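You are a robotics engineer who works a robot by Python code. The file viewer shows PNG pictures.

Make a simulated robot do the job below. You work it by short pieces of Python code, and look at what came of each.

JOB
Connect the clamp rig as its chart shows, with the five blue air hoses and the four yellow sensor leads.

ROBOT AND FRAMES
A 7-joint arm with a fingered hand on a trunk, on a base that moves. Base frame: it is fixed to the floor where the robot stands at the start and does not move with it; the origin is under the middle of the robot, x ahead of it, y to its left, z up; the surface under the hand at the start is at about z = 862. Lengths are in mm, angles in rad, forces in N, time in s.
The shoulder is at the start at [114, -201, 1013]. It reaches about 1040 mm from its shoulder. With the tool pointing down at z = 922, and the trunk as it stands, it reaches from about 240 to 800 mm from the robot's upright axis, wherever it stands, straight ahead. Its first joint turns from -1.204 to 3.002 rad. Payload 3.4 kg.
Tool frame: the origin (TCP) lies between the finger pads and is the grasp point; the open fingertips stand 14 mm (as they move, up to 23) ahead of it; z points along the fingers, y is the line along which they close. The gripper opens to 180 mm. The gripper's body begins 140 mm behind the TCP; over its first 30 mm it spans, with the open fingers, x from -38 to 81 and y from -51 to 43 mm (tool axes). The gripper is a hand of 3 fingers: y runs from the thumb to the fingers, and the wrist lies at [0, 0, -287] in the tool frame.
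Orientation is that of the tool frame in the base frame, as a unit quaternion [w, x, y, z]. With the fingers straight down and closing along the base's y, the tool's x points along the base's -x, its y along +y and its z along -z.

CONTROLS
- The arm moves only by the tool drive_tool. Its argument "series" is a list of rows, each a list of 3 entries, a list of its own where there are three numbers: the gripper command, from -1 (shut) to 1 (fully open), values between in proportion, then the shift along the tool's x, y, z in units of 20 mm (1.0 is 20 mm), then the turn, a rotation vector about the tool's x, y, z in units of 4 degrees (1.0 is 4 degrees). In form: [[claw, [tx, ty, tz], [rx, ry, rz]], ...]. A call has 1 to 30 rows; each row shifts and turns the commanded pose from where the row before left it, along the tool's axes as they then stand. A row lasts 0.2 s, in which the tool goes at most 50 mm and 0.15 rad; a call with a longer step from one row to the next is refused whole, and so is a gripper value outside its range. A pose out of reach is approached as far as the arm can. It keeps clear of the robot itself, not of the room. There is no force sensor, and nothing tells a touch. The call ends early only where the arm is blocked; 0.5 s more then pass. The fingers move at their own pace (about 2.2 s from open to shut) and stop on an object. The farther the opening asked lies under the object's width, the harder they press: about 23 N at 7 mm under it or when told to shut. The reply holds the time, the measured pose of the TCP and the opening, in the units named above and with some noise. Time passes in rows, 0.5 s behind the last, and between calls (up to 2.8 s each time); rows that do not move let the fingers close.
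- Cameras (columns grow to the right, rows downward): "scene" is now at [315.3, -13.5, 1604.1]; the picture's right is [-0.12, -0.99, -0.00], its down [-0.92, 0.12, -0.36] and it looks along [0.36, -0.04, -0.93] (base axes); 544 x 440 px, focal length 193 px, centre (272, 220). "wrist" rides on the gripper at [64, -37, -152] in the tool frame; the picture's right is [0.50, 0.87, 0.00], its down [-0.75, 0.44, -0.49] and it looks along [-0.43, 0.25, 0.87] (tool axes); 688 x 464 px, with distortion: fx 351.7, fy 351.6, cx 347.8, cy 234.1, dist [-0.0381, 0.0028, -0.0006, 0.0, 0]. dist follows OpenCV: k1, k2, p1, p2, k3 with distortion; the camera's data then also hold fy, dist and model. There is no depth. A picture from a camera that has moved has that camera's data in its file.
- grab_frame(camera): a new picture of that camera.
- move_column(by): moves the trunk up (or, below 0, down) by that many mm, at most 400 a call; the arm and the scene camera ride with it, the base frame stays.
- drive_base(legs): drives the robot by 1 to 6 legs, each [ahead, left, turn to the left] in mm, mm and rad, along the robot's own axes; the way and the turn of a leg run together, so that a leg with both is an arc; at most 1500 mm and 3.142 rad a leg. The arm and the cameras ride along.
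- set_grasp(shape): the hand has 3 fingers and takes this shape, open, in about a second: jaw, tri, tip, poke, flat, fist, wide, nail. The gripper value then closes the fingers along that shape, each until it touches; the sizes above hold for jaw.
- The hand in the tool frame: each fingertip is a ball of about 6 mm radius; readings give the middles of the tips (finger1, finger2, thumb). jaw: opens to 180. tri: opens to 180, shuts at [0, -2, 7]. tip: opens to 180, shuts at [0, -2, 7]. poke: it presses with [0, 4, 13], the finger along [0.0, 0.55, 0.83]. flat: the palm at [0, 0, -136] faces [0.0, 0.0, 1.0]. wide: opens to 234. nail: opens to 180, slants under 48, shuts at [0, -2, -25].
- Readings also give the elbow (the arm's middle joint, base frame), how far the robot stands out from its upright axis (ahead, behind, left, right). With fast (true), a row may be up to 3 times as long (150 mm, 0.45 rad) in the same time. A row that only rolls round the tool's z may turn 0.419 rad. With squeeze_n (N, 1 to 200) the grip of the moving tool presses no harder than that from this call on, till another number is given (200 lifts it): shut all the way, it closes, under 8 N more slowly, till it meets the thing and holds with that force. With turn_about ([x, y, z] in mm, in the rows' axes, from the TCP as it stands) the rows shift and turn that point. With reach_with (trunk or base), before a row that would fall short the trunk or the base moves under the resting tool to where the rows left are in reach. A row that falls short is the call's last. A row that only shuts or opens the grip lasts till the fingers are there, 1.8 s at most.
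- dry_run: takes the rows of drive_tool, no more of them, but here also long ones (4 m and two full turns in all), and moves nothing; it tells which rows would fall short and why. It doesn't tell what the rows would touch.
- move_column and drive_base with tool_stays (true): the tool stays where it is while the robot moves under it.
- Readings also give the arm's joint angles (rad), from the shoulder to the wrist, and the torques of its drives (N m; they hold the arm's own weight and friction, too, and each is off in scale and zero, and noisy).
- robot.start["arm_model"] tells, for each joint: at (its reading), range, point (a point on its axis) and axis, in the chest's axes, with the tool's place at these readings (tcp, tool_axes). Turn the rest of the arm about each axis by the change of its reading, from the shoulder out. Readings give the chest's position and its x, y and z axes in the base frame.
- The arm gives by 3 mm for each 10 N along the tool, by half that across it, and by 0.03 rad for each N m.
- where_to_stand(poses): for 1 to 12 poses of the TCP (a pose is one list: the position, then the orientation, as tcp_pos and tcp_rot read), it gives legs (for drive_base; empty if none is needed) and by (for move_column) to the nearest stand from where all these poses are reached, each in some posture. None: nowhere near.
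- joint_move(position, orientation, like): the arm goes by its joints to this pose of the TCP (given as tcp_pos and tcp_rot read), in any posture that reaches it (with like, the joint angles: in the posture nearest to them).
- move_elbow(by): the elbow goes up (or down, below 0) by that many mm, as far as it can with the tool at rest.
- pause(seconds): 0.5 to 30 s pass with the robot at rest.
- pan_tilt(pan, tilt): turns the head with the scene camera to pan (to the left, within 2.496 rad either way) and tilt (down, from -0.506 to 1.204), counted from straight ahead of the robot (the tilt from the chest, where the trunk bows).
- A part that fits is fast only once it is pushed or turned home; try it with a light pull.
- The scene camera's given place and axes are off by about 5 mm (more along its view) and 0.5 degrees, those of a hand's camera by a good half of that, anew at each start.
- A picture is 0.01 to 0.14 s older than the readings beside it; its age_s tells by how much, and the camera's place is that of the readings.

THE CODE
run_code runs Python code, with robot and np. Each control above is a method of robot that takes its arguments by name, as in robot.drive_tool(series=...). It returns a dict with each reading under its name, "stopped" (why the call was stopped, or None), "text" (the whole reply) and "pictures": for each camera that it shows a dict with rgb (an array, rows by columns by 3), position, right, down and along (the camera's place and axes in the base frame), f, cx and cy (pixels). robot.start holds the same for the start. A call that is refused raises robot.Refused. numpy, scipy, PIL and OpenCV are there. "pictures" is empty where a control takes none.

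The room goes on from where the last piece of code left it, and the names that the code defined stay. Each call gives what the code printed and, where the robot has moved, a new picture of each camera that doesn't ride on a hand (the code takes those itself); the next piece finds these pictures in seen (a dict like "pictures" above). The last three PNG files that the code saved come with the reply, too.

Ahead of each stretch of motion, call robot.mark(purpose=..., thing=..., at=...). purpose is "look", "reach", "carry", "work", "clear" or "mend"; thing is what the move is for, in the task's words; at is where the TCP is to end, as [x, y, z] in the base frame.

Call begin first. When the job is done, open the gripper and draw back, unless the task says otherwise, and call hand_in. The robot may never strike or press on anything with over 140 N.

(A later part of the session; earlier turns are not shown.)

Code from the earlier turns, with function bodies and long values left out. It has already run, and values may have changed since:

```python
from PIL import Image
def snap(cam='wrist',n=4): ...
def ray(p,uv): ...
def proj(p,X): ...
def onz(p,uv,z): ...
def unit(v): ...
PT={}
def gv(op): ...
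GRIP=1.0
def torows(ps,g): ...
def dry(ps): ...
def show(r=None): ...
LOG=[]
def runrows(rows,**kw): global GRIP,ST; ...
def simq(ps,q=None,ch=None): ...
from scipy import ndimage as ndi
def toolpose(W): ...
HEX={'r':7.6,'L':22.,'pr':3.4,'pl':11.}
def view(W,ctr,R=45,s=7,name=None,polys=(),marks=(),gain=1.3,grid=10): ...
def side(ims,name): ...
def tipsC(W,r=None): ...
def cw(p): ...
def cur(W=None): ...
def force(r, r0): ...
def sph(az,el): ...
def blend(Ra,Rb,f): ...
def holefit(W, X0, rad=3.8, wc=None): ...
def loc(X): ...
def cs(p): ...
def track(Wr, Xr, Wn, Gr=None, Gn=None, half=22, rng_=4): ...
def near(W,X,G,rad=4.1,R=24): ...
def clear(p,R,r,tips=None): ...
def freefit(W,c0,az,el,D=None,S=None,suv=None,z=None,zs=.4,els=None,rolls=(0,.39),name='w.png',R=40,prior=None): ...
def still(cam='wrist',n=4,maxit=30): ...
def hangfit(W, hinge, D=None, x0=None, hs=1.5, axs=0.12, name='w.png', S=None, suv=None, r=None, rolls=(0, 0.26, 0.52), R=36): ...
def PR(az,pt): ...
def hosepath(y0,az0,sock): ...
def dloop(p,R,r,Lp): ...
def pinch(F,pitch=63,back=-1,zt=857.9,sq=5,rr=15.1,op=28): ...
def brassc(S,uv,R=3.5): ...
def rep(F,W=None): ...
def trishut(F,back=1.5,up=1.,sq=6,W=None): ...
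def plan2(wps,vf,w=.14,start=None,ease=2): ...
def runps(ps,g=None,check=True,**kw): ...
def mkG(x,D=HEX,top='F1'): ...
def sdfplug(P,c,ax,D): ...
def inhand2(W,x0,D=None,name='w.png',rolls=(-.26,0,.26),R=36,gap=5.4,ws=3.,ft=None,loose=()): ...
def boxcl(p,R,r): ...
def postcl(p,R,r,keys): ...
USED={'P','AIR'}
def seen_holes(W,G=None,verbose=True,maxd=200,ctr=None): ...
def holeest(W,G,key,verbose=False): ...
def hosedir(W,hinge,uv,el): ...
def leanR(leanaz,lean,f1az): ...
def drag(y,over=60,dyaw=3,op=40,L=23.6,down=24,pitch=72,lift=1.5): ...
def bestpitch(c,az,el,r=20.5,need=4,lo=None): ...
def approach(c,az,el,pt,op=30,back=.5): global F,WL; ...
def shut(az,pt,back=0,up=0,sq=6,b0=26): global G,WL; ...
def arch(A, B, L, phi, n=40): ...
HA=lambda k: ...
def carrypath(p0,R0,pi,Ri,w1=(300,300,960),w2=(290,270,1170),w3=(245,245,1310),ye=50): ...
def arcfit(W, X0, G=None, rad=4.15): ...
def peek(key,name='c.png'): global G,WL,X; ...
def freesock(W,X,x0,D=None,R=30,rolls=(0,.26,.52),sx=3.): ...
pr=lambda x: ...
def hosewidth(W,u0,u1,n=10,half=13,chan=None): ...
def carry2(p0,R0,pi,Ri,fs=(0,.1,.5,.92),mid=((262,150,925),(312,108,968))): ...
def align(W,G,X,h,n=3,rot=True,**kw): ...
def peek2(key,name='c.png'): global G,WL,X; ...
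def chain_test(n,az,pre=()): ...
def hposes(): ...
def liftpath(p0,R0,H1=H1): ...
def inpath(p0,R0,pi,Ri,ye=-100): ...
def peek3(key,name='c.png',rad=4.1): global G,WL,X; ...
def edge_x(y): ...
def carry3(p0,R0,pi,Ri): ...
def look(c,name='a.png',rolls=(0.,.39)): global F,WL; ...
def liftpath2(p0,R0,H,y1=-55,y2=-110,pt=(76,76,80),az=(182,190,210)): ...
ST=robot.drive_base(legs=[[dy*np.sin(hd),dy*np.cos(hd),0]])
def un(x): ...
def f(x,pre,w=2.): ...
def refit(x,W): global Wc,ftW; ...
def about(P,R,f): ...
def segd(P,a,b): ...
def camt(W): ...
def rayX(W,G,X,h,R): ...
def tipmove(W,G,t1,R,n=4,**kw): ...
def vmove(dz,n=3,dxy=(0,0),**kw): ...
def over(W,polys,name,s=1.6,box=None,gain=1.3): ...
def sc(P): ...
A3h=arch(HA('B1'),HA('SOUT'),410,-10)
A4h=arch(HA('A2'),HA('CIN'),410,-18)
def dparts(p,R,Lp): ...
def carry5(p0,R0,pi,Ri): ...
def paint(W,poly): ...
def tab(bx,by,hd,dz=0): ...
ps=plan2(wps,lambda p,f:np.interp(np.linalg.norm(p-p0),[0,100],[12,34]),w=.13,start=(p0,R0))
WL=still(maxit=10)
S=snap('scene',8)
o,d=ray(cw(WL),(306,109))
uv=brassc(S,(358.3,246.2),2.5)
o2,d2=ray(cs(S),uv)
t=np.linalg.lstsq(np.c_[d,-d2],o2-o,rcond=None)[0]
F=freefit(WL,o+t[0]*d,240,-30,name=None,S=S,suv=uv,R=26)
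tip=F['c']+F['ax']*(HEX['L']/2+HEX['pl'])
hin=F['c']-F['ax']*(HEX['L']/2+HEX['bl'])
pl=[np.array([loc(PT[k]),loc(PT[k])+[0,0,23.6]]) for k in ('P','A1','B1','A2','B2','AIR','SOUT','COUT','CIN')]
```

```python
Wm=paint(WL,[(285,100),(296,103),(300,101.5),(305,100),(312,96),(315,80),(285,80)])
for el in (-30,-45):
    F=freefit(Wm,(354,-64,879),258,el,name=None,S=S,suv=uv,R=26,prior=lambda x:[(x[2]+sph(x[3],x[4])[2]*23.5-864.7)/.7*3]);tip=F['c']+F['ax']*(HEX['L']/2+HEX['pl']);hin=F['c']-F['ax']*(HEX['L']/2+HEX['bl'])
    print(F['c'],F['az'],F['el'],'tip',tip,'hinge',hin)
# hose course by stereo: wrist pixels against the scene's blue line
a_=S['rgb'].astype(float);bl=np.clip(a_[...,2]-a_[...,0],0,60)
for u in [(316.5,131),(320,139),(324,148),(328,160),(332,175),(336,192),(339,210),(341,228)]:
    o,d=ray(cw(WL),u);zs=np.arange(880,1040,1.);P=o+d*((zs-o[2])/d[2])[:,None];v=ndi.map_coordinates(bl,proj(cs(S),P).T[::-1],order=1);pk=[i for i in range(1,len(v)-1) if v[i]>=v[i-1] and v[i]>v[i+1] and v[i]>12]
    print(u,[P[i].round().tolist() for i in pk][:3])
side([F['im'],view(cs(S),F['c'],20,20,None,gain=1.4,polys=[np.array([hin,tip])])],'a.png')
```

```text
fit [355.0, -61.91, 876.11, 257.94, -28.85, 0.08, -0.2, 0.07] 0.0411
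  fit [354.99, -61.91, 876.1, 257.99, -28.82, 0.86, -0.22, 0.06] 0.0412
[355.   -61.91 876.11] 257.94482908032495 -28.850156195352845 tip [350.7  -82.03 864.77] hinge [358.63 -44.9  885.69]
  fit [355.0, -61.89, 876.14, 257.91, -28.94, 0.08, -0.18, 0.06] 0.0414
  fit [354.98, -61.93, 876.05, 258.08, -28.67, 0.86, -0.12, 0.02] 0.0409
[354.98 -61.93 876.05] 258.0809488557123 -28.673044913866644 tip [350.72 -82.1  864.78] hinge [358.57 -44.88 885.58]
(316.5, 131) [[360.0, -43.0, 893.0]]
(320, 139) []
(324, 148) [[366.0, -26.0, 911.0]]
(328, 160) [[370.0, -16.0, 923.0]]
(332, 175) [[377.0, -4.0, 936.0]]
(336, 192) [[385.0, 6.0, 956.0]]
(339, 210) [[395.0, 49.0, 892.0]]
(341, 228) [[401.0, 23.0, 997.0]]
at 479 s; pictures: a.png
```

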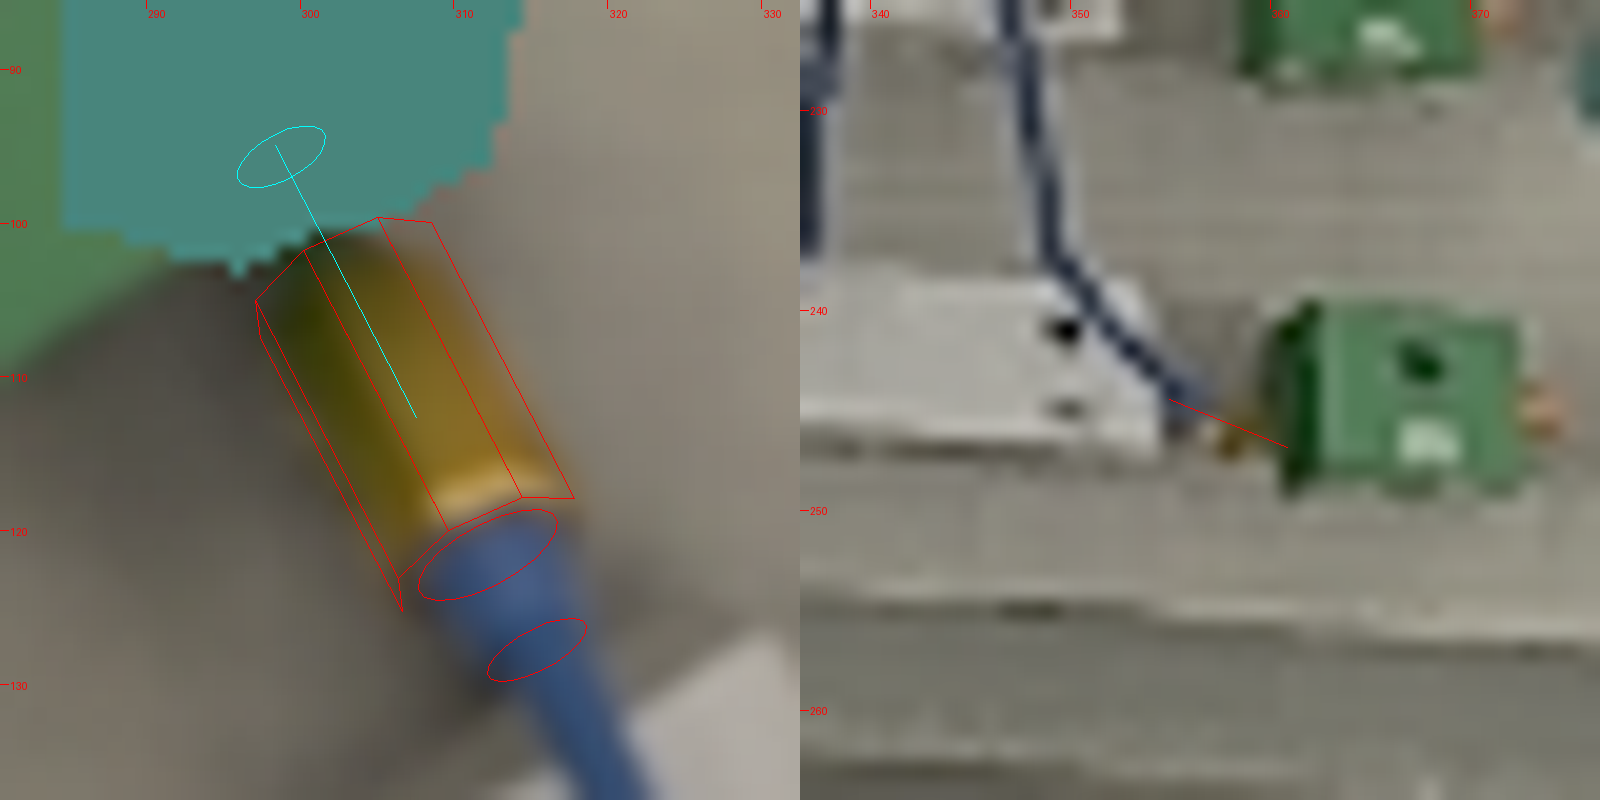

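```python
THING='second blue hose, plug for SLIDE IN'
p0,R0=cur(WL);Rr=leanR(70,4,245);Cr=np.array([363,-33,904.5]);pa=Cr+[0,0,38]-Rr@[0,0,7.3]+[-2,-8,0]
H2=np.array([[358,-48,888],[366,-26,911],[377,-4,936],[385,6,956],[401,23,997],[450,48,1030],[520,75,1030],[590,98,990],[622,104,928]])
ps=plan2([((p0+pa)/2+[-12,-22,0],blend(R0,Rr,.7)),(pa,Rr)],lambda p,f:np.interp(np.linalg.norm(p-pa),[0,100],[12,32]),w=.14,start=(p0,R0))
Q=simq(ps)
for (pp,RR),q in list(zip(ps,Q))[::2]: print(pp.round(),clear(pp,RR,16),'h2',dparts(pp,RR,H2),'h3',min(dparts(pp,RR,A3h)),'h4',min(dparts(pp,RR,A4h)),q[0].round(2))
print(dry(ps+[(pa-[0,0,38],Rr)])[:200])
```

```text
[ 383.  -40. 1139.] {} h2 [143, 128, 140, 232, 296] h3 132 h4 114 [ 0.41  2.   -0.29  1.86 -1.07  1.81  1.41]
[ 380.  -43. 1124.] {} h2 [134, 119, 130, 220, 285] h3 125 h4 109 [ 0.38  2.13 -0.39  1.91 -1.02  1.65  1.21]
[ 373.  -48. 1093.] {} h2 [115, 99, 110, 193, 260] h3 113 h4 102 [ 0.43  2.14 -0.49  1.99 -1.09  1.55  0.97]
[ 368.  -51. 1057.] {} h2 [97, 78, 88, 165, 232] h3 103 h4 95 [ 0.5   2.13 -0.6   2.07 -1.18  1.46  0.76]
[ 363.  -50. 1016.] {} h2 [79, 60, 68, 134, 196] h3 94 h4 75 [ 0.57  2.1  -0.73  2.15 -1.28  1.35  0.55]
[361. -46. 977.] {} h2 [55, 40, 44, 103, 161] h3 85 h4 54 [ 0.6   2.08 -0.84  2.2  -1.38  1.24  0.4 ]
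[361. -41. 954.] {} h2 [36, 24, 25, 84, 140] h3 79 h4 44 [ 0.6   2.05 -0.89  2.22 -1.44  1.18  0.34]
every row is in reach
fingertips at the last pose, as now bent (base frame): [[354.0, -59.0, 908.0], [351.0, -26.0, 906.0], [382.0, -40.0, 906.0]]
at 479 s; pictures: scene
```

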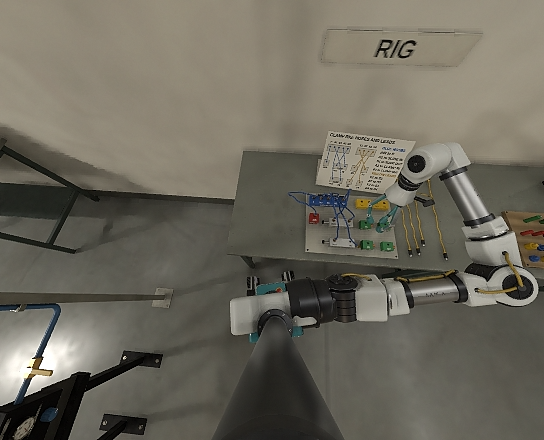

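```python
robot.mark(purpose='mend',thing=THING,at=pa.round().tolist())
W0=WL
runps(ps,g=gv(22),check=False)
WL=snap('wrist',3)
F=freefit(WL,F['c'],F['az'],-35,name=None,R=34);tip=F['c']+F['ax']*(HEX['L']/2+HEX['pl']);hin=F['c']-F['ax']*(HEX['L']/2+HEX['bl'])
print(F['c'],F['az'],F['el'],'tip',tip,'hinge',hin)
side([F['im'],view(cw(WL),(345,200),130,3.2,None,gain=1.5)],'a.png')
```

```text
t 481.8 tcp [363.8, -40.7, 951.6] open 22.3 tips [[14.9, 8.2, 7.9], [-14.6, 9.1, 7.3], [-0.3, -17.4, 6.9]] 
  q [0.745, 1.986, -0.991, 2.231, -1.518, 1.253, 0.37] tq [4.3, 14.65, 7.69, -1.17, 0.57, 0.18, -0.16] elbow [81.6, -185.1, 1366.8] stop None
  rows 13 err [ 2.63 -0.18  1.82] [-0.11 -0.16 -0.13]
  fit [354.65, -60.58, 877.89, 258.37, -39.48, 0.1, -0.65, 0.37] 0.0355
  fit [354.65, -60.58, 877.89, 258.37, -39.48, 0.1, -0.65, 0.37] 0.0355
[354.65 -60.58 877.89] 258.36855521808894 -39.480213215553775 tip [351.   -78.34 862.95] hinge [357.74 -45.57 890.51]
at 482 s; pictures: scene, a.png
```

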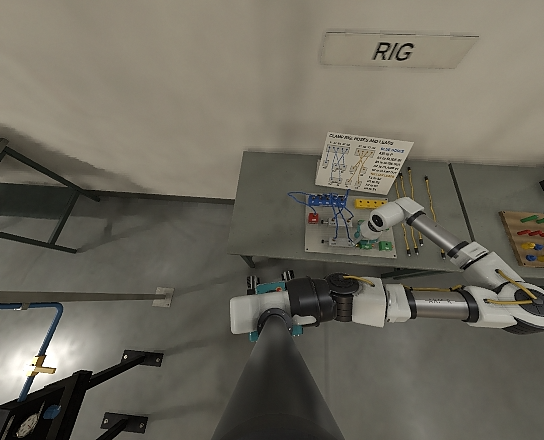

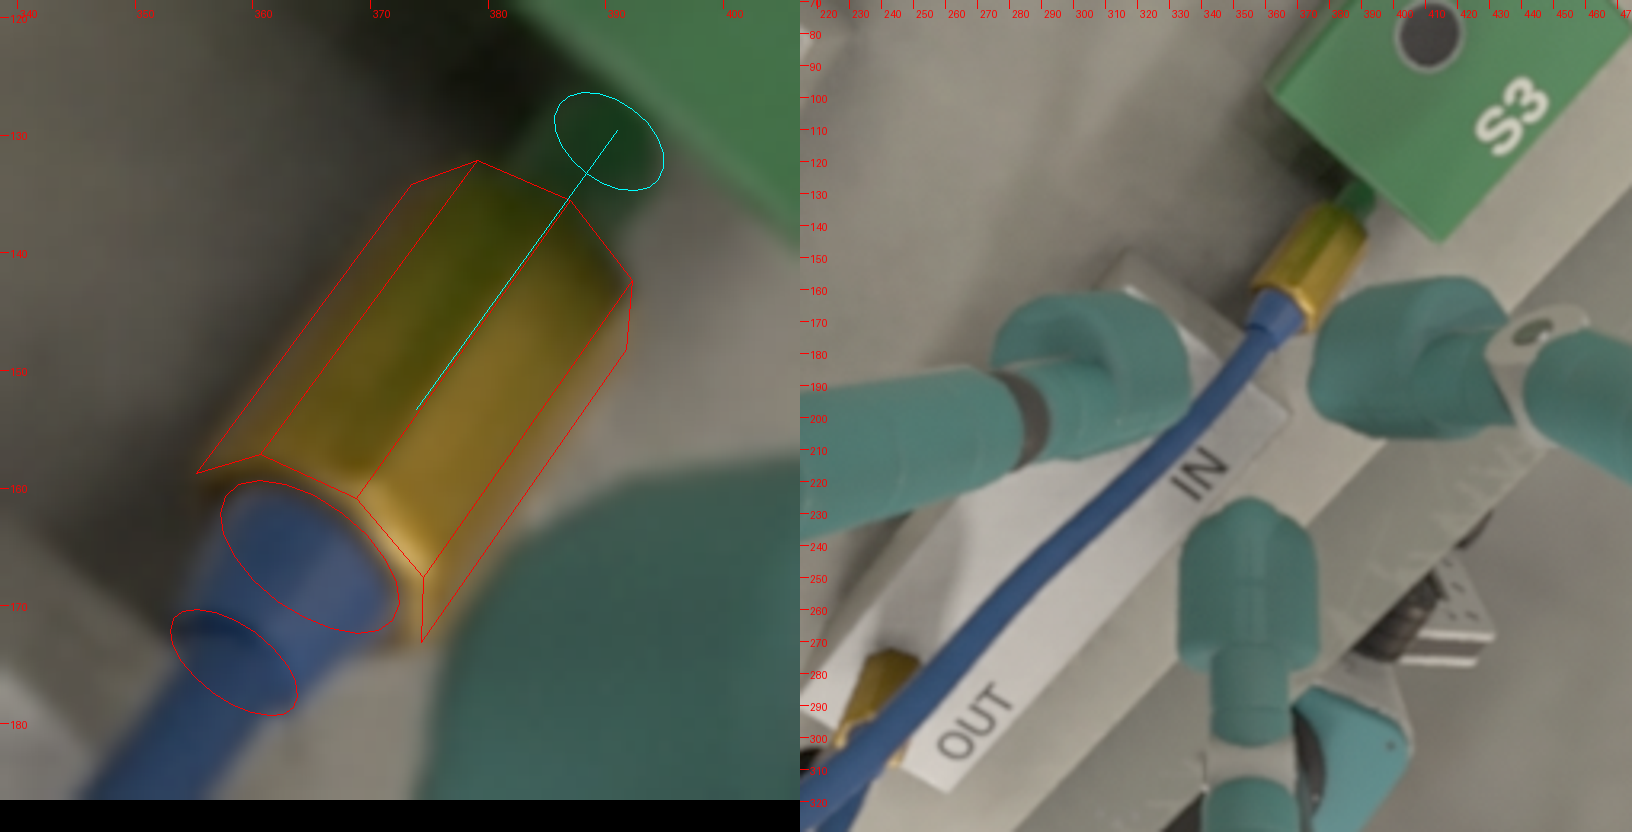

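```python
def tri2(W1,u1,W2,u2):
    o,d=ray(cw(W1),u1);o2,d2=ray(cw(W2),u2);t=np.linalg.lstsq(np.c_[d,-d2],o2-o,rcond=None)[0];A_,B_=o+t[0]*d,o2+t[1]*d2;return (A_+B_)/2,np.linalg.norm(A_-B_)
print('corner front',onz(cw(WL),(366,197),897),onz(cw(W0),(330.5,127),897),'rear',onz(cw(WL),(316,159),897),onz(cw(W0),(299,147),897))
print('hinge',tri2(W0,(315,128.2),WL,(358.5,175)))
line0=np.array([(315,128),(320,139),(324,148),(328,160),(332,175),(336,192),(339,210)]);t_=np.linspace(0,6,121);l0=np.c_[np.interp(t_,range(7),line0[:,0]),np.interp(t_,range(7),line0[:,1])]
for u in [(352,183),(344,191.5),(333,203),(315,220),(290,243),(265,268)]:
    best=min((tri2(W0,v,WL,u) for v in l0),key=lambda r_:r_[1]);print(u,best[0].round(1),round(best[1],2))
for r_ in LOG[::1]:
    if 3<r_['opening']<9: print(r_['time_s'],r_['opening'],r_['fingertips'])
```

```text
corner front [346.79 -37.77 897.  ] [345.37 -37.13 897.  ] rear [386.37 -40.71 897.  ] [386.44 -41.38 897.  ]
hinge (array([360.01, -47.22, 899.83]), np.float64(0.5614080520579454))
(352, 183) [361.5 -42.2 904.5] 0.02
(344, 191.5) [363.1 -35.9 907.5] 0.02
(333, 203) [365.4 -27.4 911.5] 0.03
(315, 220) [370.3 -15.4 919.8] 0.13
(290, 243) [377.7  -2.3 935.1] 0.14
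(265, 268) [384.6   7.1 954.2] 0.04
42.6 5.6 [[8.7, 5.1, 7.8], [-12.2, 9.4, 7.3], [-0.3, -11.8, 8.9]]
44.2 7.1 [[4.9, 2.9, 5.7], [-12.2, 9.4, 7.3], [-0.3, -10.3, 7.4]]
93.6 8.1 [[9.6, 5.6, 7.9], [-9.4, 4.4, 6.0], [0.0, -10.2, 7.4]]
at 482 s; pictures: none, as the robot has not moved
```

```python
p0,R0=cur(WL);Rr=leanR(70,3,250);Cr=np.array([361,-45,904.3]);pg=Cr-Rr@[0,0,7.3]
ps=plan2([(pg+[0,-1,16],Rr),(pg,Rr)],lambda p,f:np.interp(np.linalg.norm(p-pg),[0,30],[7,13]),w=.08,start=(p0,R0));print(clear(pg,Rr,17))
runps(ps,g=gv(21))
WL=snap('wrist',3)
F=freefit(WL,(356,-62,883),258,-40,name=None,R=34);tip=F['c']+F['ax']*(HEX['L']/2+HEX['pl']);hin=F['c']-F['ax']*(HEX['L']/2+HEX['bl'])
print(F['c'],F['az'],F['el'],'tip',tip,'hinge',hin,'\ntips',tipsC(WL),tipsC(WL).mean(0))
side([F['im'],view(cw(WL),(350,205),70,6,None,gain=1.5,marks=[proj(cw(WL),tipsC(WL).mean(0))])],'a.png')
```

```text
{'slide': 0.6, 'S3': 19.5}
t 483.4 tcp [359.2, -45.0, 911.8] open 22.3 tips [[14.9, 8.2, 7.9], [-14.6, 9.1, 7.3], [-0.3, -17.4, 6.9]] 
  q [0.728, 1.958, -1.08, 2.211, -1.578, 1.166, 0.283] tq [3.6, 14.54, 7.72, -1.36, 0.54, 0.16, -0.09] elbow [91.4, -186.9, 1359.6] stop None
  rows 6 err [-1.93 -0.36  0.21] [-0.38  0.15 -0.18]
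  fit [351.81, -58.99, 870.29, 263.63, -37.65, 0.2, -0.62, 0.27] 0.0284
  fit [351.81, -58.99, 870.27, 263.65, -37.63, 0.2, -0.62, 0.27] 0.0282
[351.81 -58.99 870.27] 263.65410154011784 -37.63476229930941 tip [349.75 -77.48 855.92] hinge [353.54 -43.36 882.4 ] 
tips [[354.29 -61.54 905.13]
 [348.32 -32.64 904.31]
 [376.89 -42.14 904.67]] [359.83 -45.44 904.7 ]
at 483 s; pictures: scene, a.png
```

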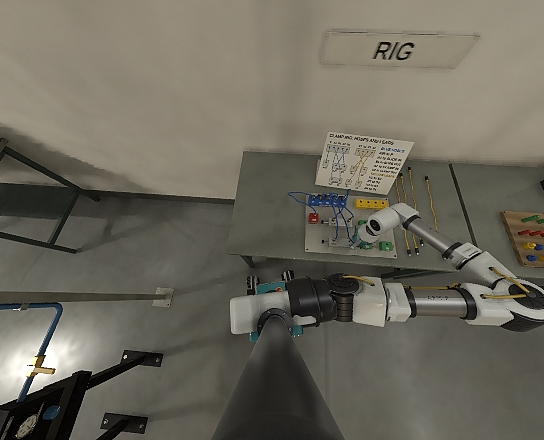

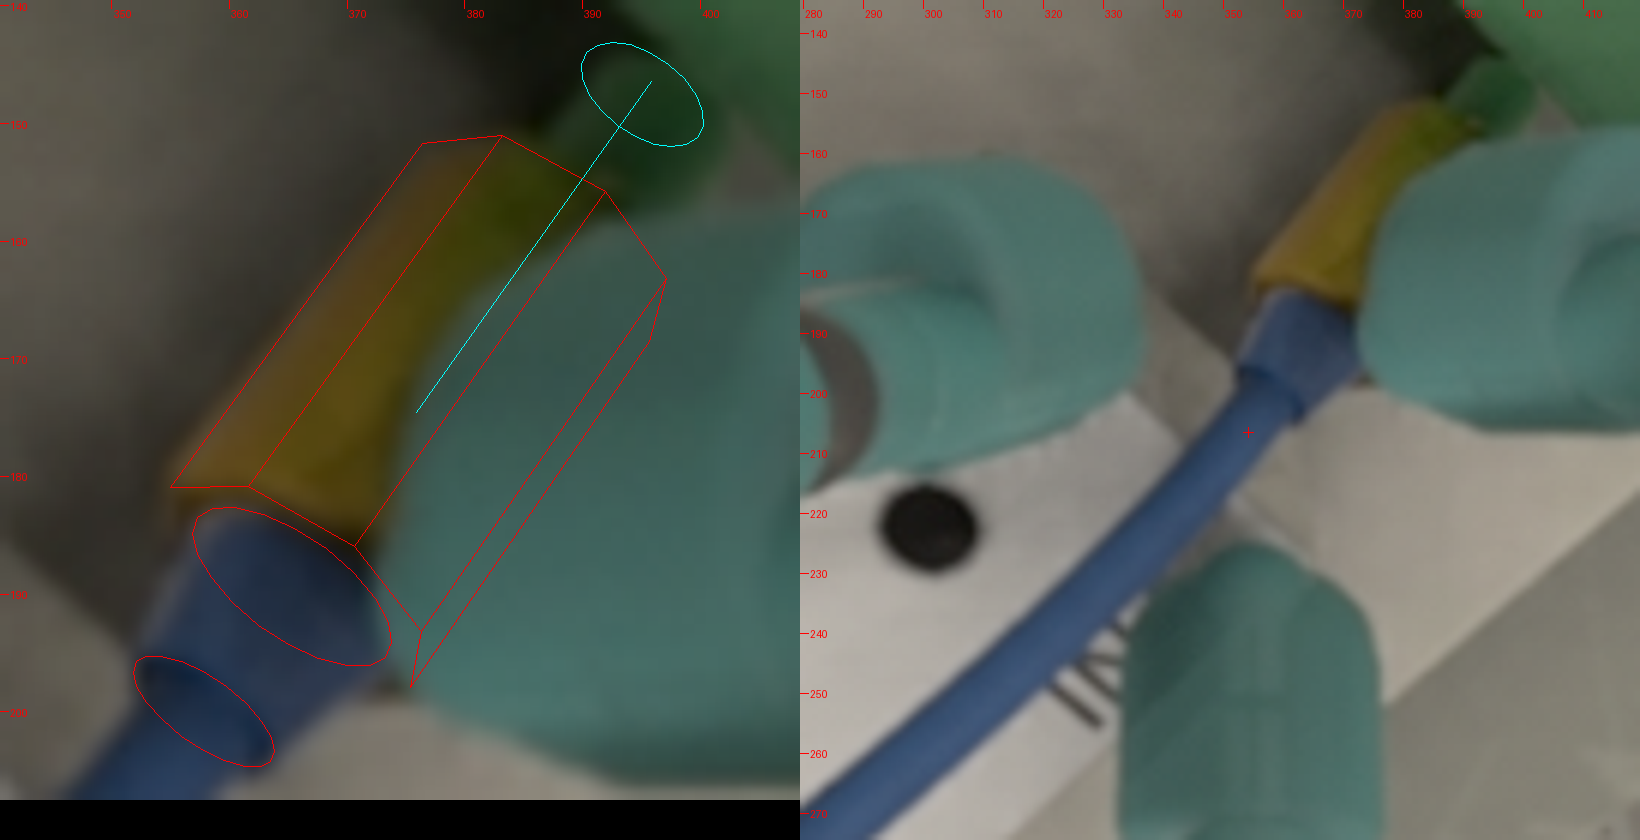

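```python
print(tri2(W0,(315,128.2),WL,(358,199.5)))
o,d=ray(cw(WL),(358,199.5));A_=np.array([357.74,-45.57,890.51]);d2=unit(np.array([360.01,-47.22,899.83])-A_)
for z in (888,892,896,900): print(z,o+d*(z-o[2])/d[2],A_+d2*(z-A_[2])/d2[2])
print(onz(cw(WL),(301,222.3),897)-loc(PT['SIN']))
```

```text
(array([359.86, -47.83, 900.89]), np.float64(1.531311039637442))
888 [355.45 -45.14 888.  ] [357.13 -45.13 888.  ]
892 [356.74 -46.2  892.  ] [358.1  -45.83 892.  ]
896 [358.02 -47.26 896.  ] [359.08 -46.54 896.  ]
900 [359.31 -48.31 900.  ] [360.05 -47.25 900.  ]
[ 0.12 -0.04 -0.03]
at 483 s; pictures: none, as the robot has not moved
```

```python
runrows([[-1,[0,0,0],[0,0,0]]],squeeze_n=8);show()
WL=snap('wrist',2);view(cw(WL),(350,205),70,6,'a.png',gain=1.5)
```

```text
t 484.8 tcp [359.9, -43.6, 911.8] open 0.0 tips [[3.3, 1.1, 8.6], [-7.6, 4.0, 9.0], [-0.1, -9.3, 7.8]] 
  q [0.728, 1.96, -1.08, 2.211, -1.576, 1.166, 0.283] tq [3.31, 15.63, 6.81, -1.86, 0.21, 0.51, -0.14] elbow [89.6, -188.3, 1356.1] stop None
at 485 s; pictures: scene, a.png
```

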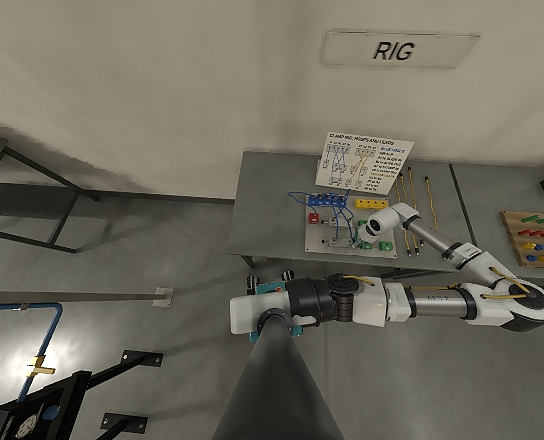

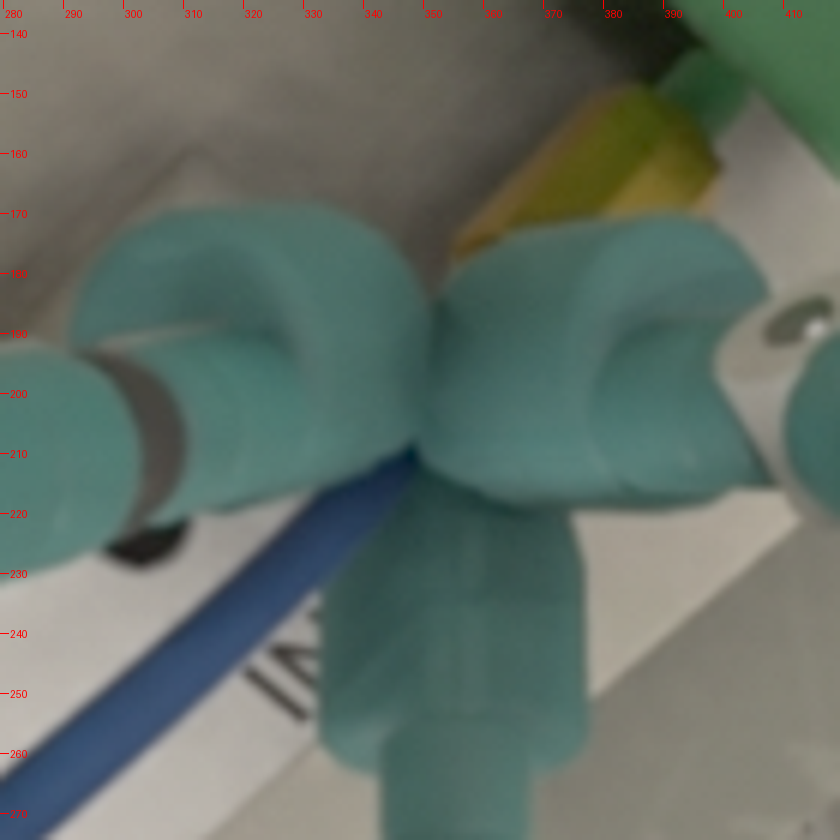

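```python
p0,R0=cur(WL);hole=loc(PT['SIN']);R1=leanR(248,20,242)
p1=hole+np.array([0,0,43.4+17])-R1@np.array([2,1,17.])
ps=plan2([(p0+[-1,-5,14],blend(R0,R1,.15)),(p0+[-1,-6,45],blend(R0,R1,.6)),(p1,R1)],lambda p,f:np.interp(f,[0,.3,1],[6,10,10]),w=.07,start=(p0,R0));print(len(ps),p1,dry(ps+[(p1-[0,0,40],R1)])[:30])
runps(ps,check=False,squeeze_n=9)
WL=snap('wrist',2);view(cw(WL),(350,195),70,6,'a.png',gain=1.5)
```

```text
12 [372.24 -21.8  974.17] every row is in reach
fingerti
t 487.9 tcp [371.2, -21.8, 974.4] open 0.0 tips [[1.7, 0.9, 7.5], [-7.7, 2.5, 7.6], [0.3, -6.1, 6.9]] 
  q [0.949, 2.162, -1.335, 2.126, -1.058, 0.988, -0.133] tq [-0.27, 11.75, 8.49, -1.87, 0.88, 0.02, -0.09] elbow [5.5, -169.0, 1376.6] stop None
  rows 11 err [-1.04  0.    0.23] [ 0.15 -0.03  0.15]
at 488 s; pictures: scene, a.png
```

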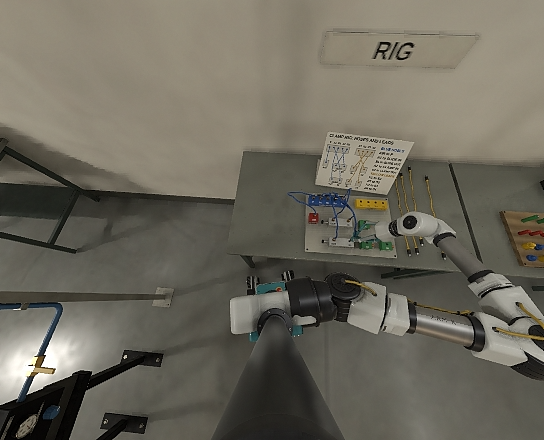

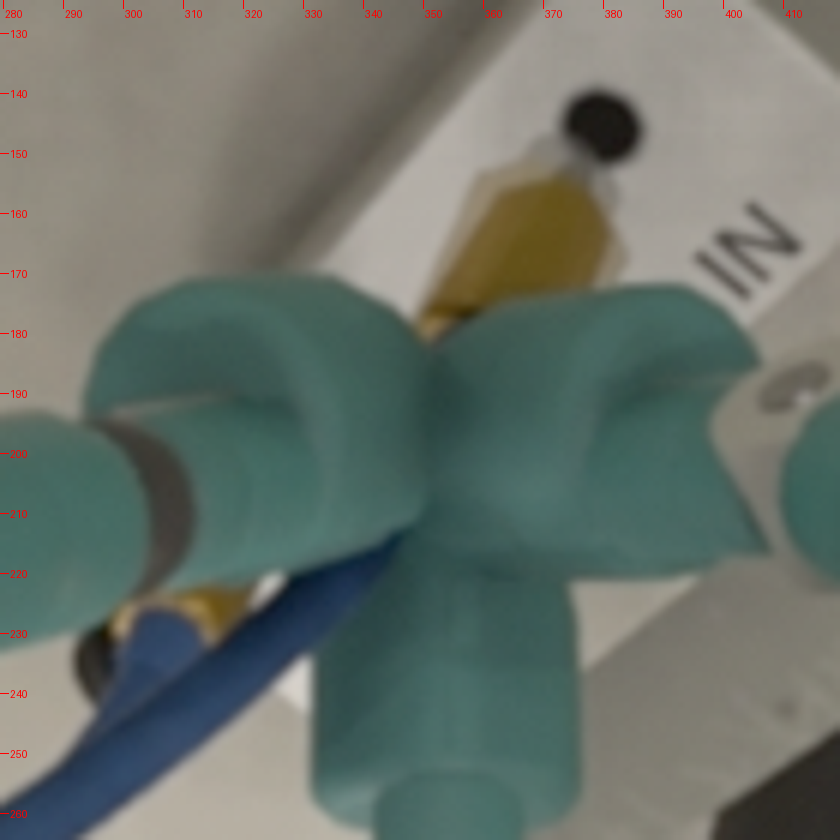

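```python
WL=still(maxit=25);print(WL['d'],WL['it']);S=snap('scene',6);a,Ra=toolpose(WL)
Hg=hangfit(WL,np.array([1,0,25.]),hs=8,axs=.15,name=None)
Xh,rr,nn,uv=holefit(WL,hole);print(Xh,Xh-hole,rr,nn,uv)
print('down in tool',-Ra[2],'axis',Hg['ax'])
hp=a+Ra@Hg['x'][:3];tp=a+Ra@Hg['tip']
side([Hg['im'],view(cs(S),hp,16,26,None,gain=1.4,polys=[np.array([hp,tp])],marks=[proj(cs(S),t_) for t_ in tipsC(WL)])],'a.png');view(cw(WL),(350,195),70,6,'b.png',gain=1.5)
```

```text
1.7536056548379406 6
  fit [-3.28, 1.0, 23.4, 0.15, -0.02, -0.05] 0.0527 tip [374.71 -19.7  909.45] axis [ 0.03 -0.15 -0.99]
  fit [-3.3, 1.01, 23.4, 0.15, -0.02, -0.05] 0.0533 tip [374.72 -19.72 909.46] axis [ 0.03 -0.15 -0.99]
  fit [-3.29, 0.99, 23.36, 0.15, -0.02, 0.74] 0.0533 tip [374.73 -19.73 909.5 ] axis [ 0.03 -0.15 -0.99]
[373.57 -19.17 897.03] [ 0.02 -0.85  0.  ] 4.380555855675593 36 [379.76 145.98]
down in tool [0.32 0.14 0.94] axis [0.45 0.11 0.88]
at 493 s; pictures: a.png, b.png
```

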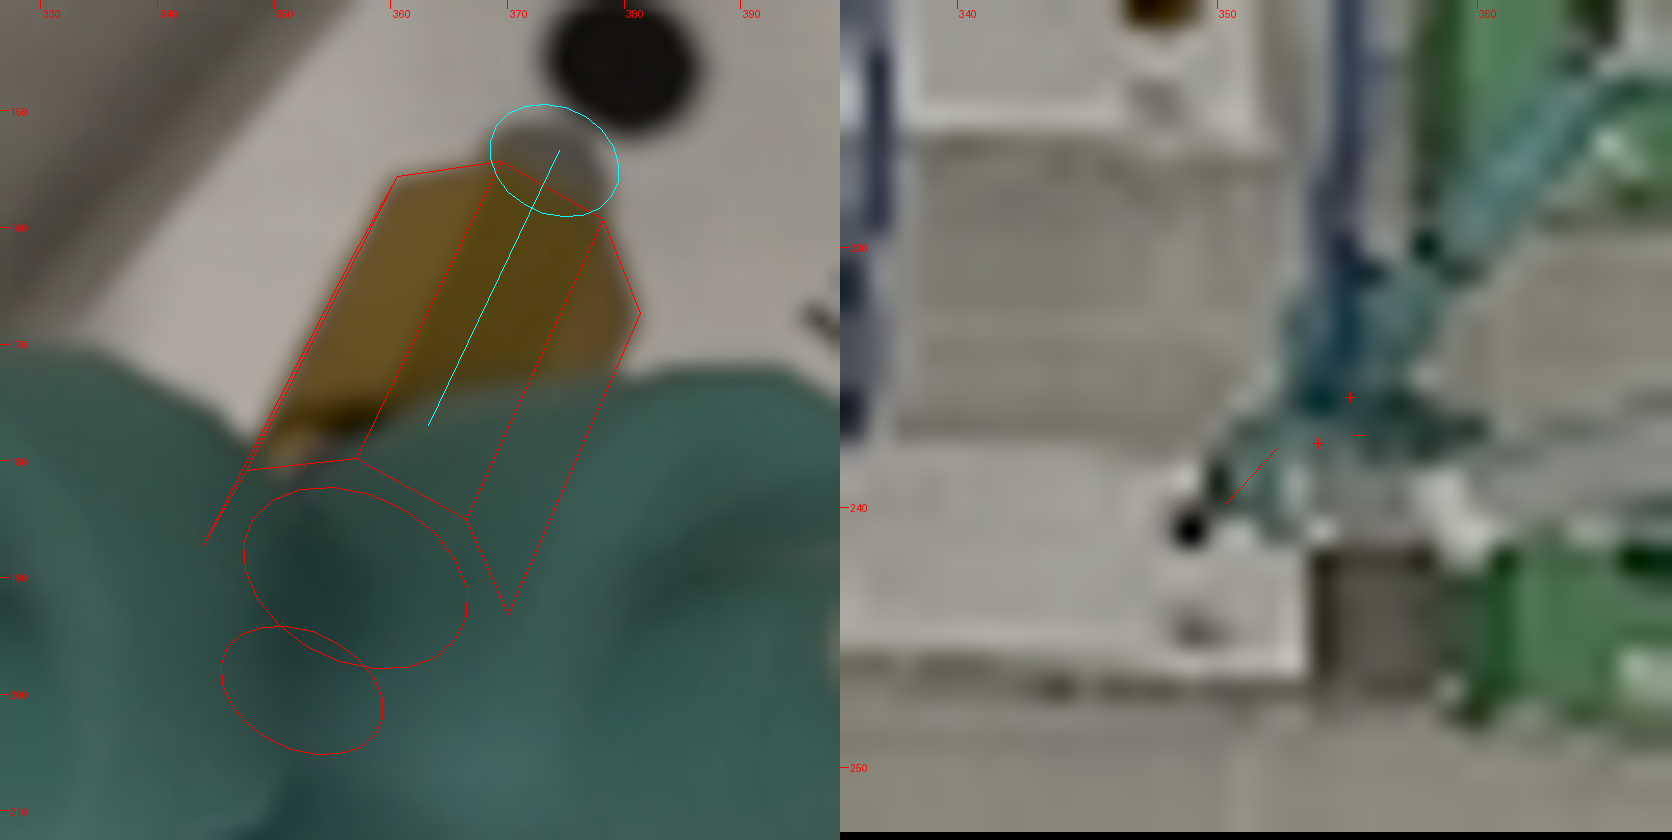

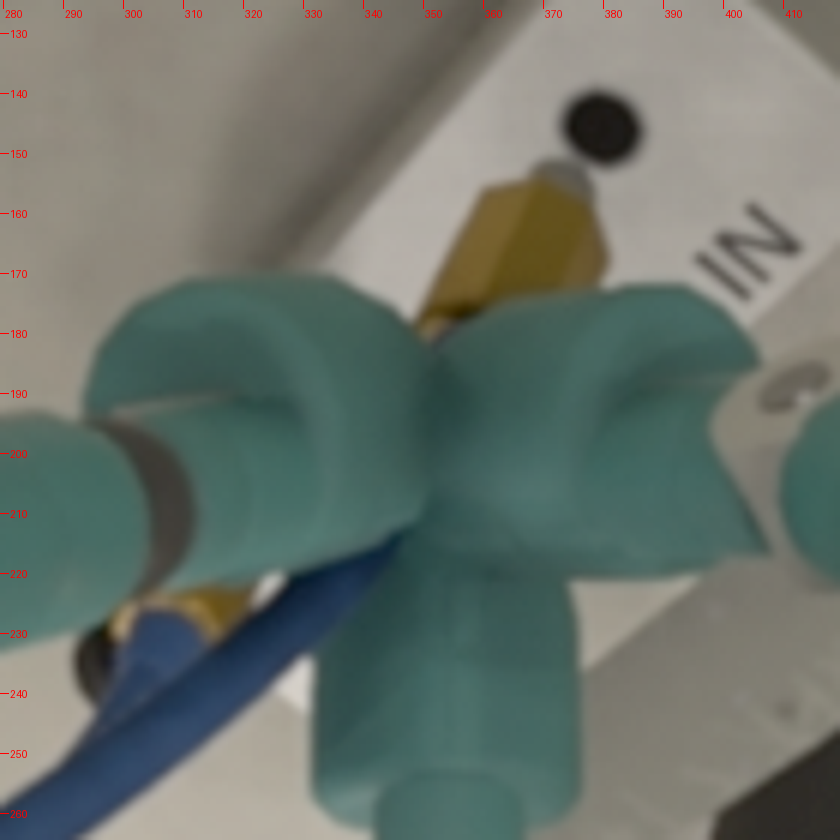

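```python
Wg=dict(WL);rgb=WL['rgb'].astype(float)
H2_=hangfit(WL,np.array([-2,0,25.]),hs=5,axs=.04,name=None,rolls=(0,))
print('axis',H2_['ax'],'hinge',a+Ra@H2_['x'][:3],a+Ra@Hg['x'][:3])
for H_ in (Hg,H2_): print(proj(cw(WL),a+Ra@H_['tip']))
H2_['im'].save('a.png')
```

```text
fit [-0.12, 0.77, 24.16, 0.01, -0.0, -0.04] 0.0534 tip [374.18 -16.59 907.28] axis [ 0.   -0.01 -1.  ]
axis [0.33 0.14 0.93] hinge [373.97 -16.03 950.63] [373.47 -13.28 952.31]
[374.45 153.38]
[373.3 155.7]
at 493 s; pictures: a.png
```

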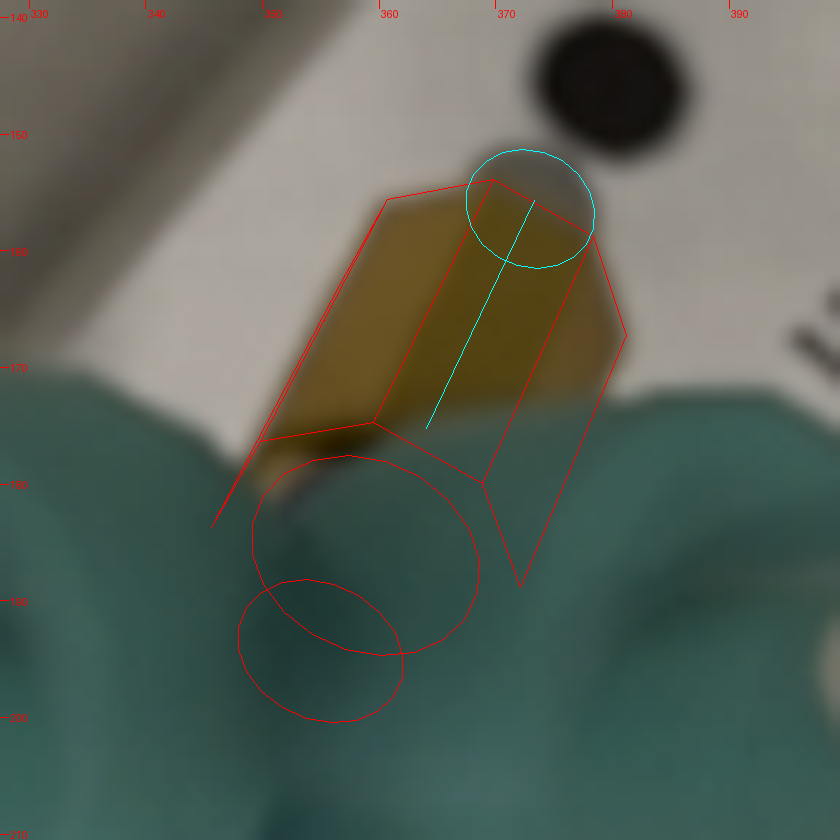

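```python
Hg=H2_;Wh=WL;Gh=Hg
tipmove(WL,Hg,rayX(WL,Hg,Xh,3.5,Ra)+[0,0,3.5],Ra,5)
Rh=ST
WL=still(maxit=8);X=track(Wh,Xh,WL,Gh,Hg);print('track',X-Xh,WL['it'])
side([near(WL,X,Hg),view(cw(WL),X,24,17.5,None,gain=1.6)],'a.png');print(ST['fingertips'])
```

```text
t 494.1 tcp [372.0, -27.4, 969.5] open 0.0 tips [[1.7, 0.9, 7.5], [-7.7, 2.5, 7.6], [0.3, -6.1, 6.9]] 
  q [0.949, 2.159, -1.353, 2.115, -1.059, 0.979, -0.15] tq [0.21, 12.65, 7.8, -1.17, 0.75, 0.05, -0.13] elbow [5.4, -166.5, 1373.7] stop None
track [0.75 0.   0.  ] 7
tip-hole [-0.17 -1.67  4.63] axis [ 0.01 -0.01 -1.  ] foot-hole [-0.15 -1.73]
[[1.7, 0.9, 7.5], [-7.7, 2.5, 7.6], [0.3, -6.1, 6.9]]
at 496 s; pictures: scene, a.png
```

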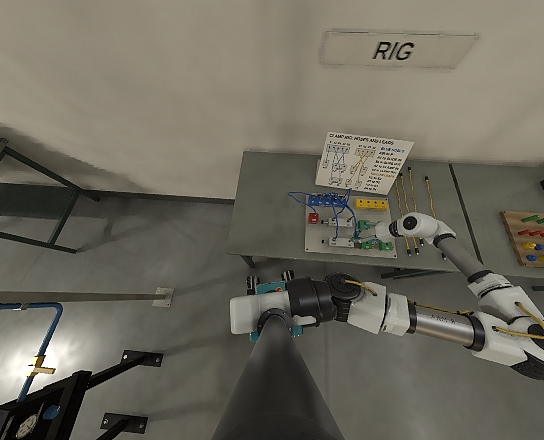

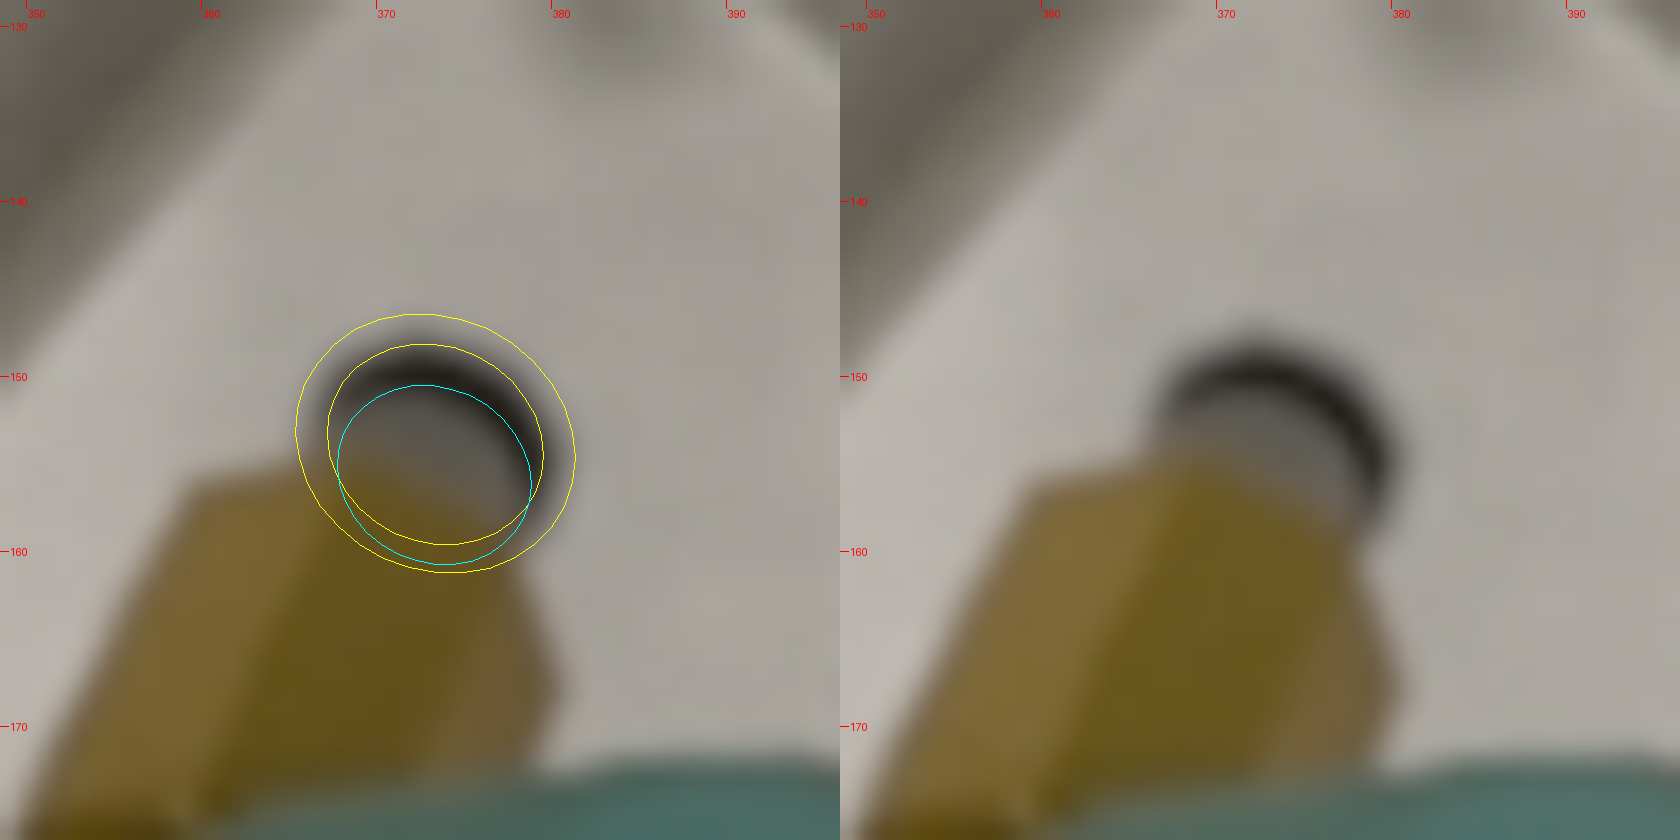

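```python
a,Ra=toolpose(WL);d=Ra@unit(Hg['tip']-camt(WL));d=d/-d[2]
steps=[np.array([0,0,-1.5]),d*1.6+[0,0,-.3],d*1.3+[0,0,-.7],np.array([0,0,-2.2]),np.array([0,0,-1.6])]
ps=[(a,Ra)]
for s_ in steps: ps.append((ps[-1][0]+s_,Ra))
runrows(torows(ps,GRIP));show()
WL=snap('wrist',3);Hn=hangfit(WL,Hg['x'][:3],x0=Hg['x'],name=None,hs=3,axs=.15);X=track(Wh,Xh,WL,Gh,Hn);print('track',X-Xh,'F',force(ST,Rh))
side([near(WL,X,Hn),view(cw(WL),(355,185),50,8.4,None,gain=1.6)],'b.png')
```

```text
t 497.1 tcp [371.6, -25.9, 957.8] open 0.0 tips [[1.7, 0.9, 7.5], [-7.7, 2.5, 7.6], [0.3, -6.1, 6.9]] 
  q [0.944, 2.149, -1.372, 2.117, -1.072, 0.955, -0.148] tq [-0.39, 12.48, 7.85, -1.56, 0.73, 0.01, -0.18] elbow [8.6, -170.7, 1374.0] stop None
  fit [-0.46, 0.75, 23.96, 0.06, 0.01, -0.02] 0.0213 tip [373.07 -20.95 892.54] axis [-0.   -0.06 -1.  ]
track [0.25 0.   0.  ] F [-0.19  0.22  0.33]
tip-hole [-0.75 -1.78 -4.49] axis [-0.   -0.06 -1.  ] foot-hole [-0.73 -1.52]
at 497 s; pictures: scene, b.png
```

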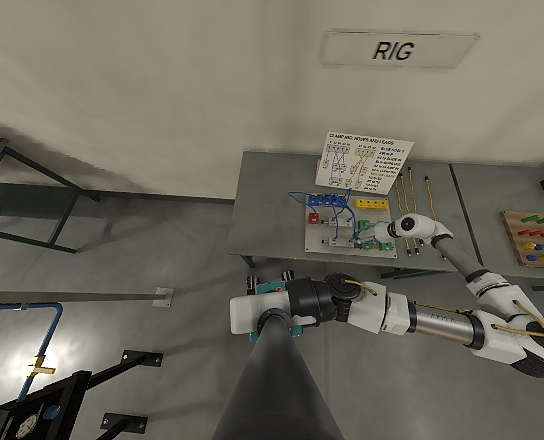

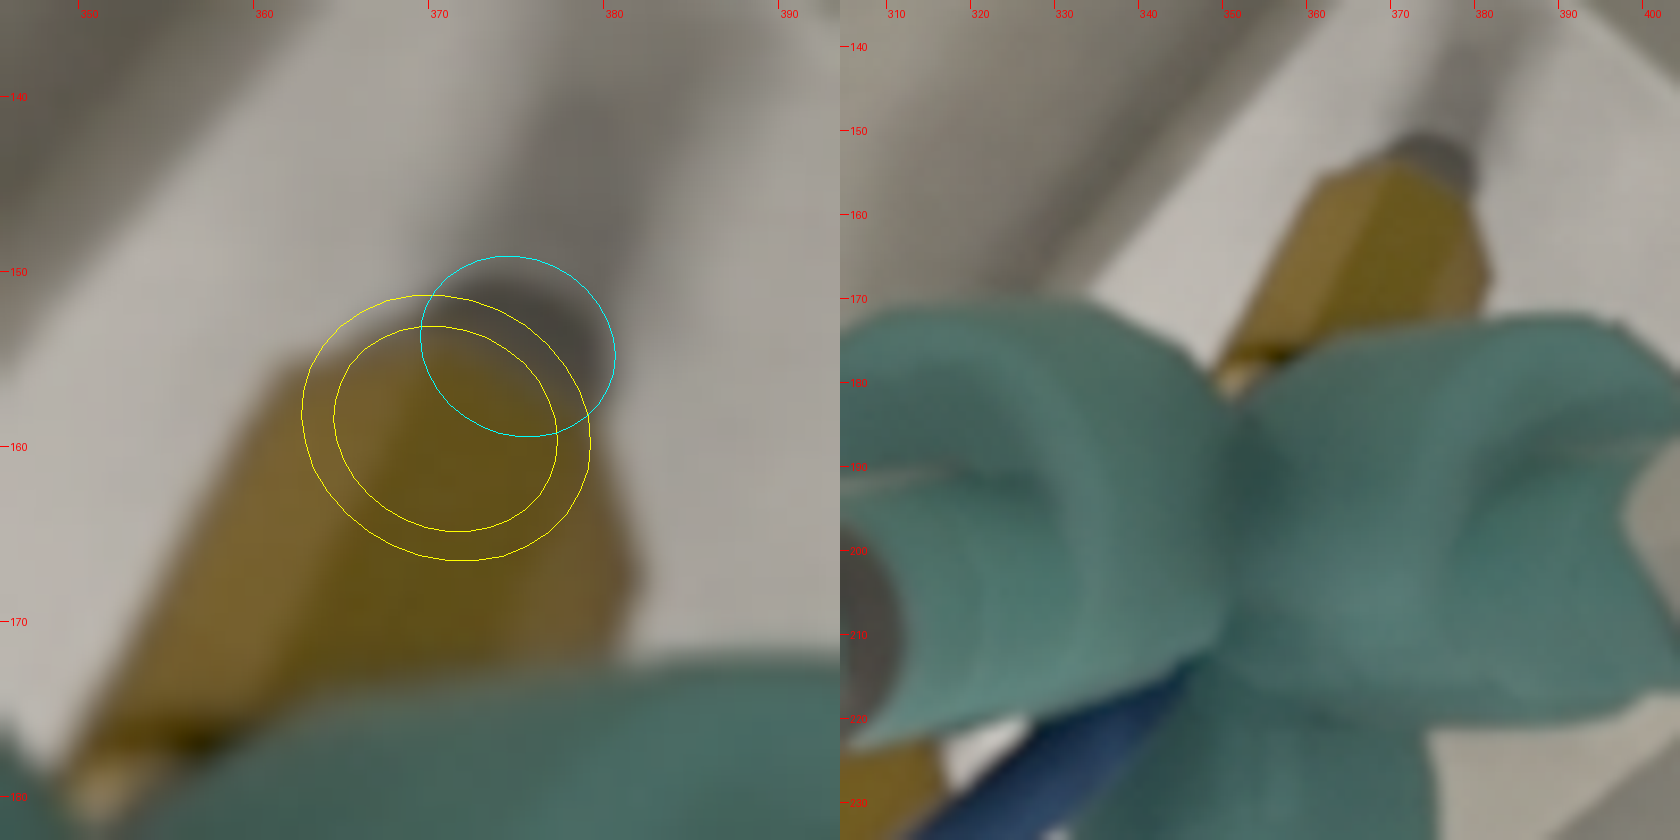

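```python
Q_=onz(cw(WL),(374.5,155.3),X[2]);print(Q_-X)
ct=camt(WL);k=1-5.3/abs((Ra@(Hg['tip']-ct))[2]);Hg=dict(Hg);sh=(Hg['tip']-ct)*(k-1);print(sh)
Hg['tip']=Hg['tip']+sh;Hg['c']=Hg['c']+sh;Hg['x']=np.r_[Hg['x'][:3]+sh,Hg['x'][3:]]
a,Ra=toolpose(WL);print('tip now',a+Ra@Hg['tip']-X)
d_=X+[0,0,1.5]-(a+Ra@Hg['tip']);d_[:2]=(d_[:2]+(X-Q_)[:2])/2+(rayX(WL,Hg,X,1.,Ra)-X)[:2]*.5;print(d_)
ps=[(a,Ra),(a+[0,0,1.2]+d_*[.1,.1,0],Ra),(a+[0,0,1.8]+d_*[.55,.55,0],Ra),(a+d_*[.9,.9,0]+[0,0,1.4],Ra),(a+d_*[1,1,0]+[0,0,1.],Ra)]
runrows(torows(ps,GRIP));show()
WL=still(maxit=6);X=track(Wh,Xh,WL,Gh,Hg);print('track',X-Xh,WL['it'])
side([near(WL,X,Hg),view(cw(WL),X,24,17.5,None,gain=1.6)],'a.png')
```

```text
[-0.34 -3.63  0.  ]
[ 1.34 -1.26 -5.91]
tip now [ 0.16 -3.19  0.45]
[0.14 3.12 1.05]
t 498.1 tcp [371.9, -24.9, 958.6] open 0.0 tips [[1.7, 0.9, 7.5], [-7.7, 2.5, 7.6], [0.3, -6.1, 6.9]] 
  q [0.941, 2.147, -1.367, 2.122, -1.075, 0.953, -0.14] tq [-0.25, 11.94, 8.29, -1.06, 0.79, 0.03, -0.09] elbow [13.2, -167.0, 1371.9] stop None
track [0.75 1.   0.  ] 2
tip-hole [ 0.9  -1.21  2.31] axis [ 0.   -0.01 -1.  ] foot-hole [ 0.91 -1.24]
at 499 s; pictures: scene, a.png
```

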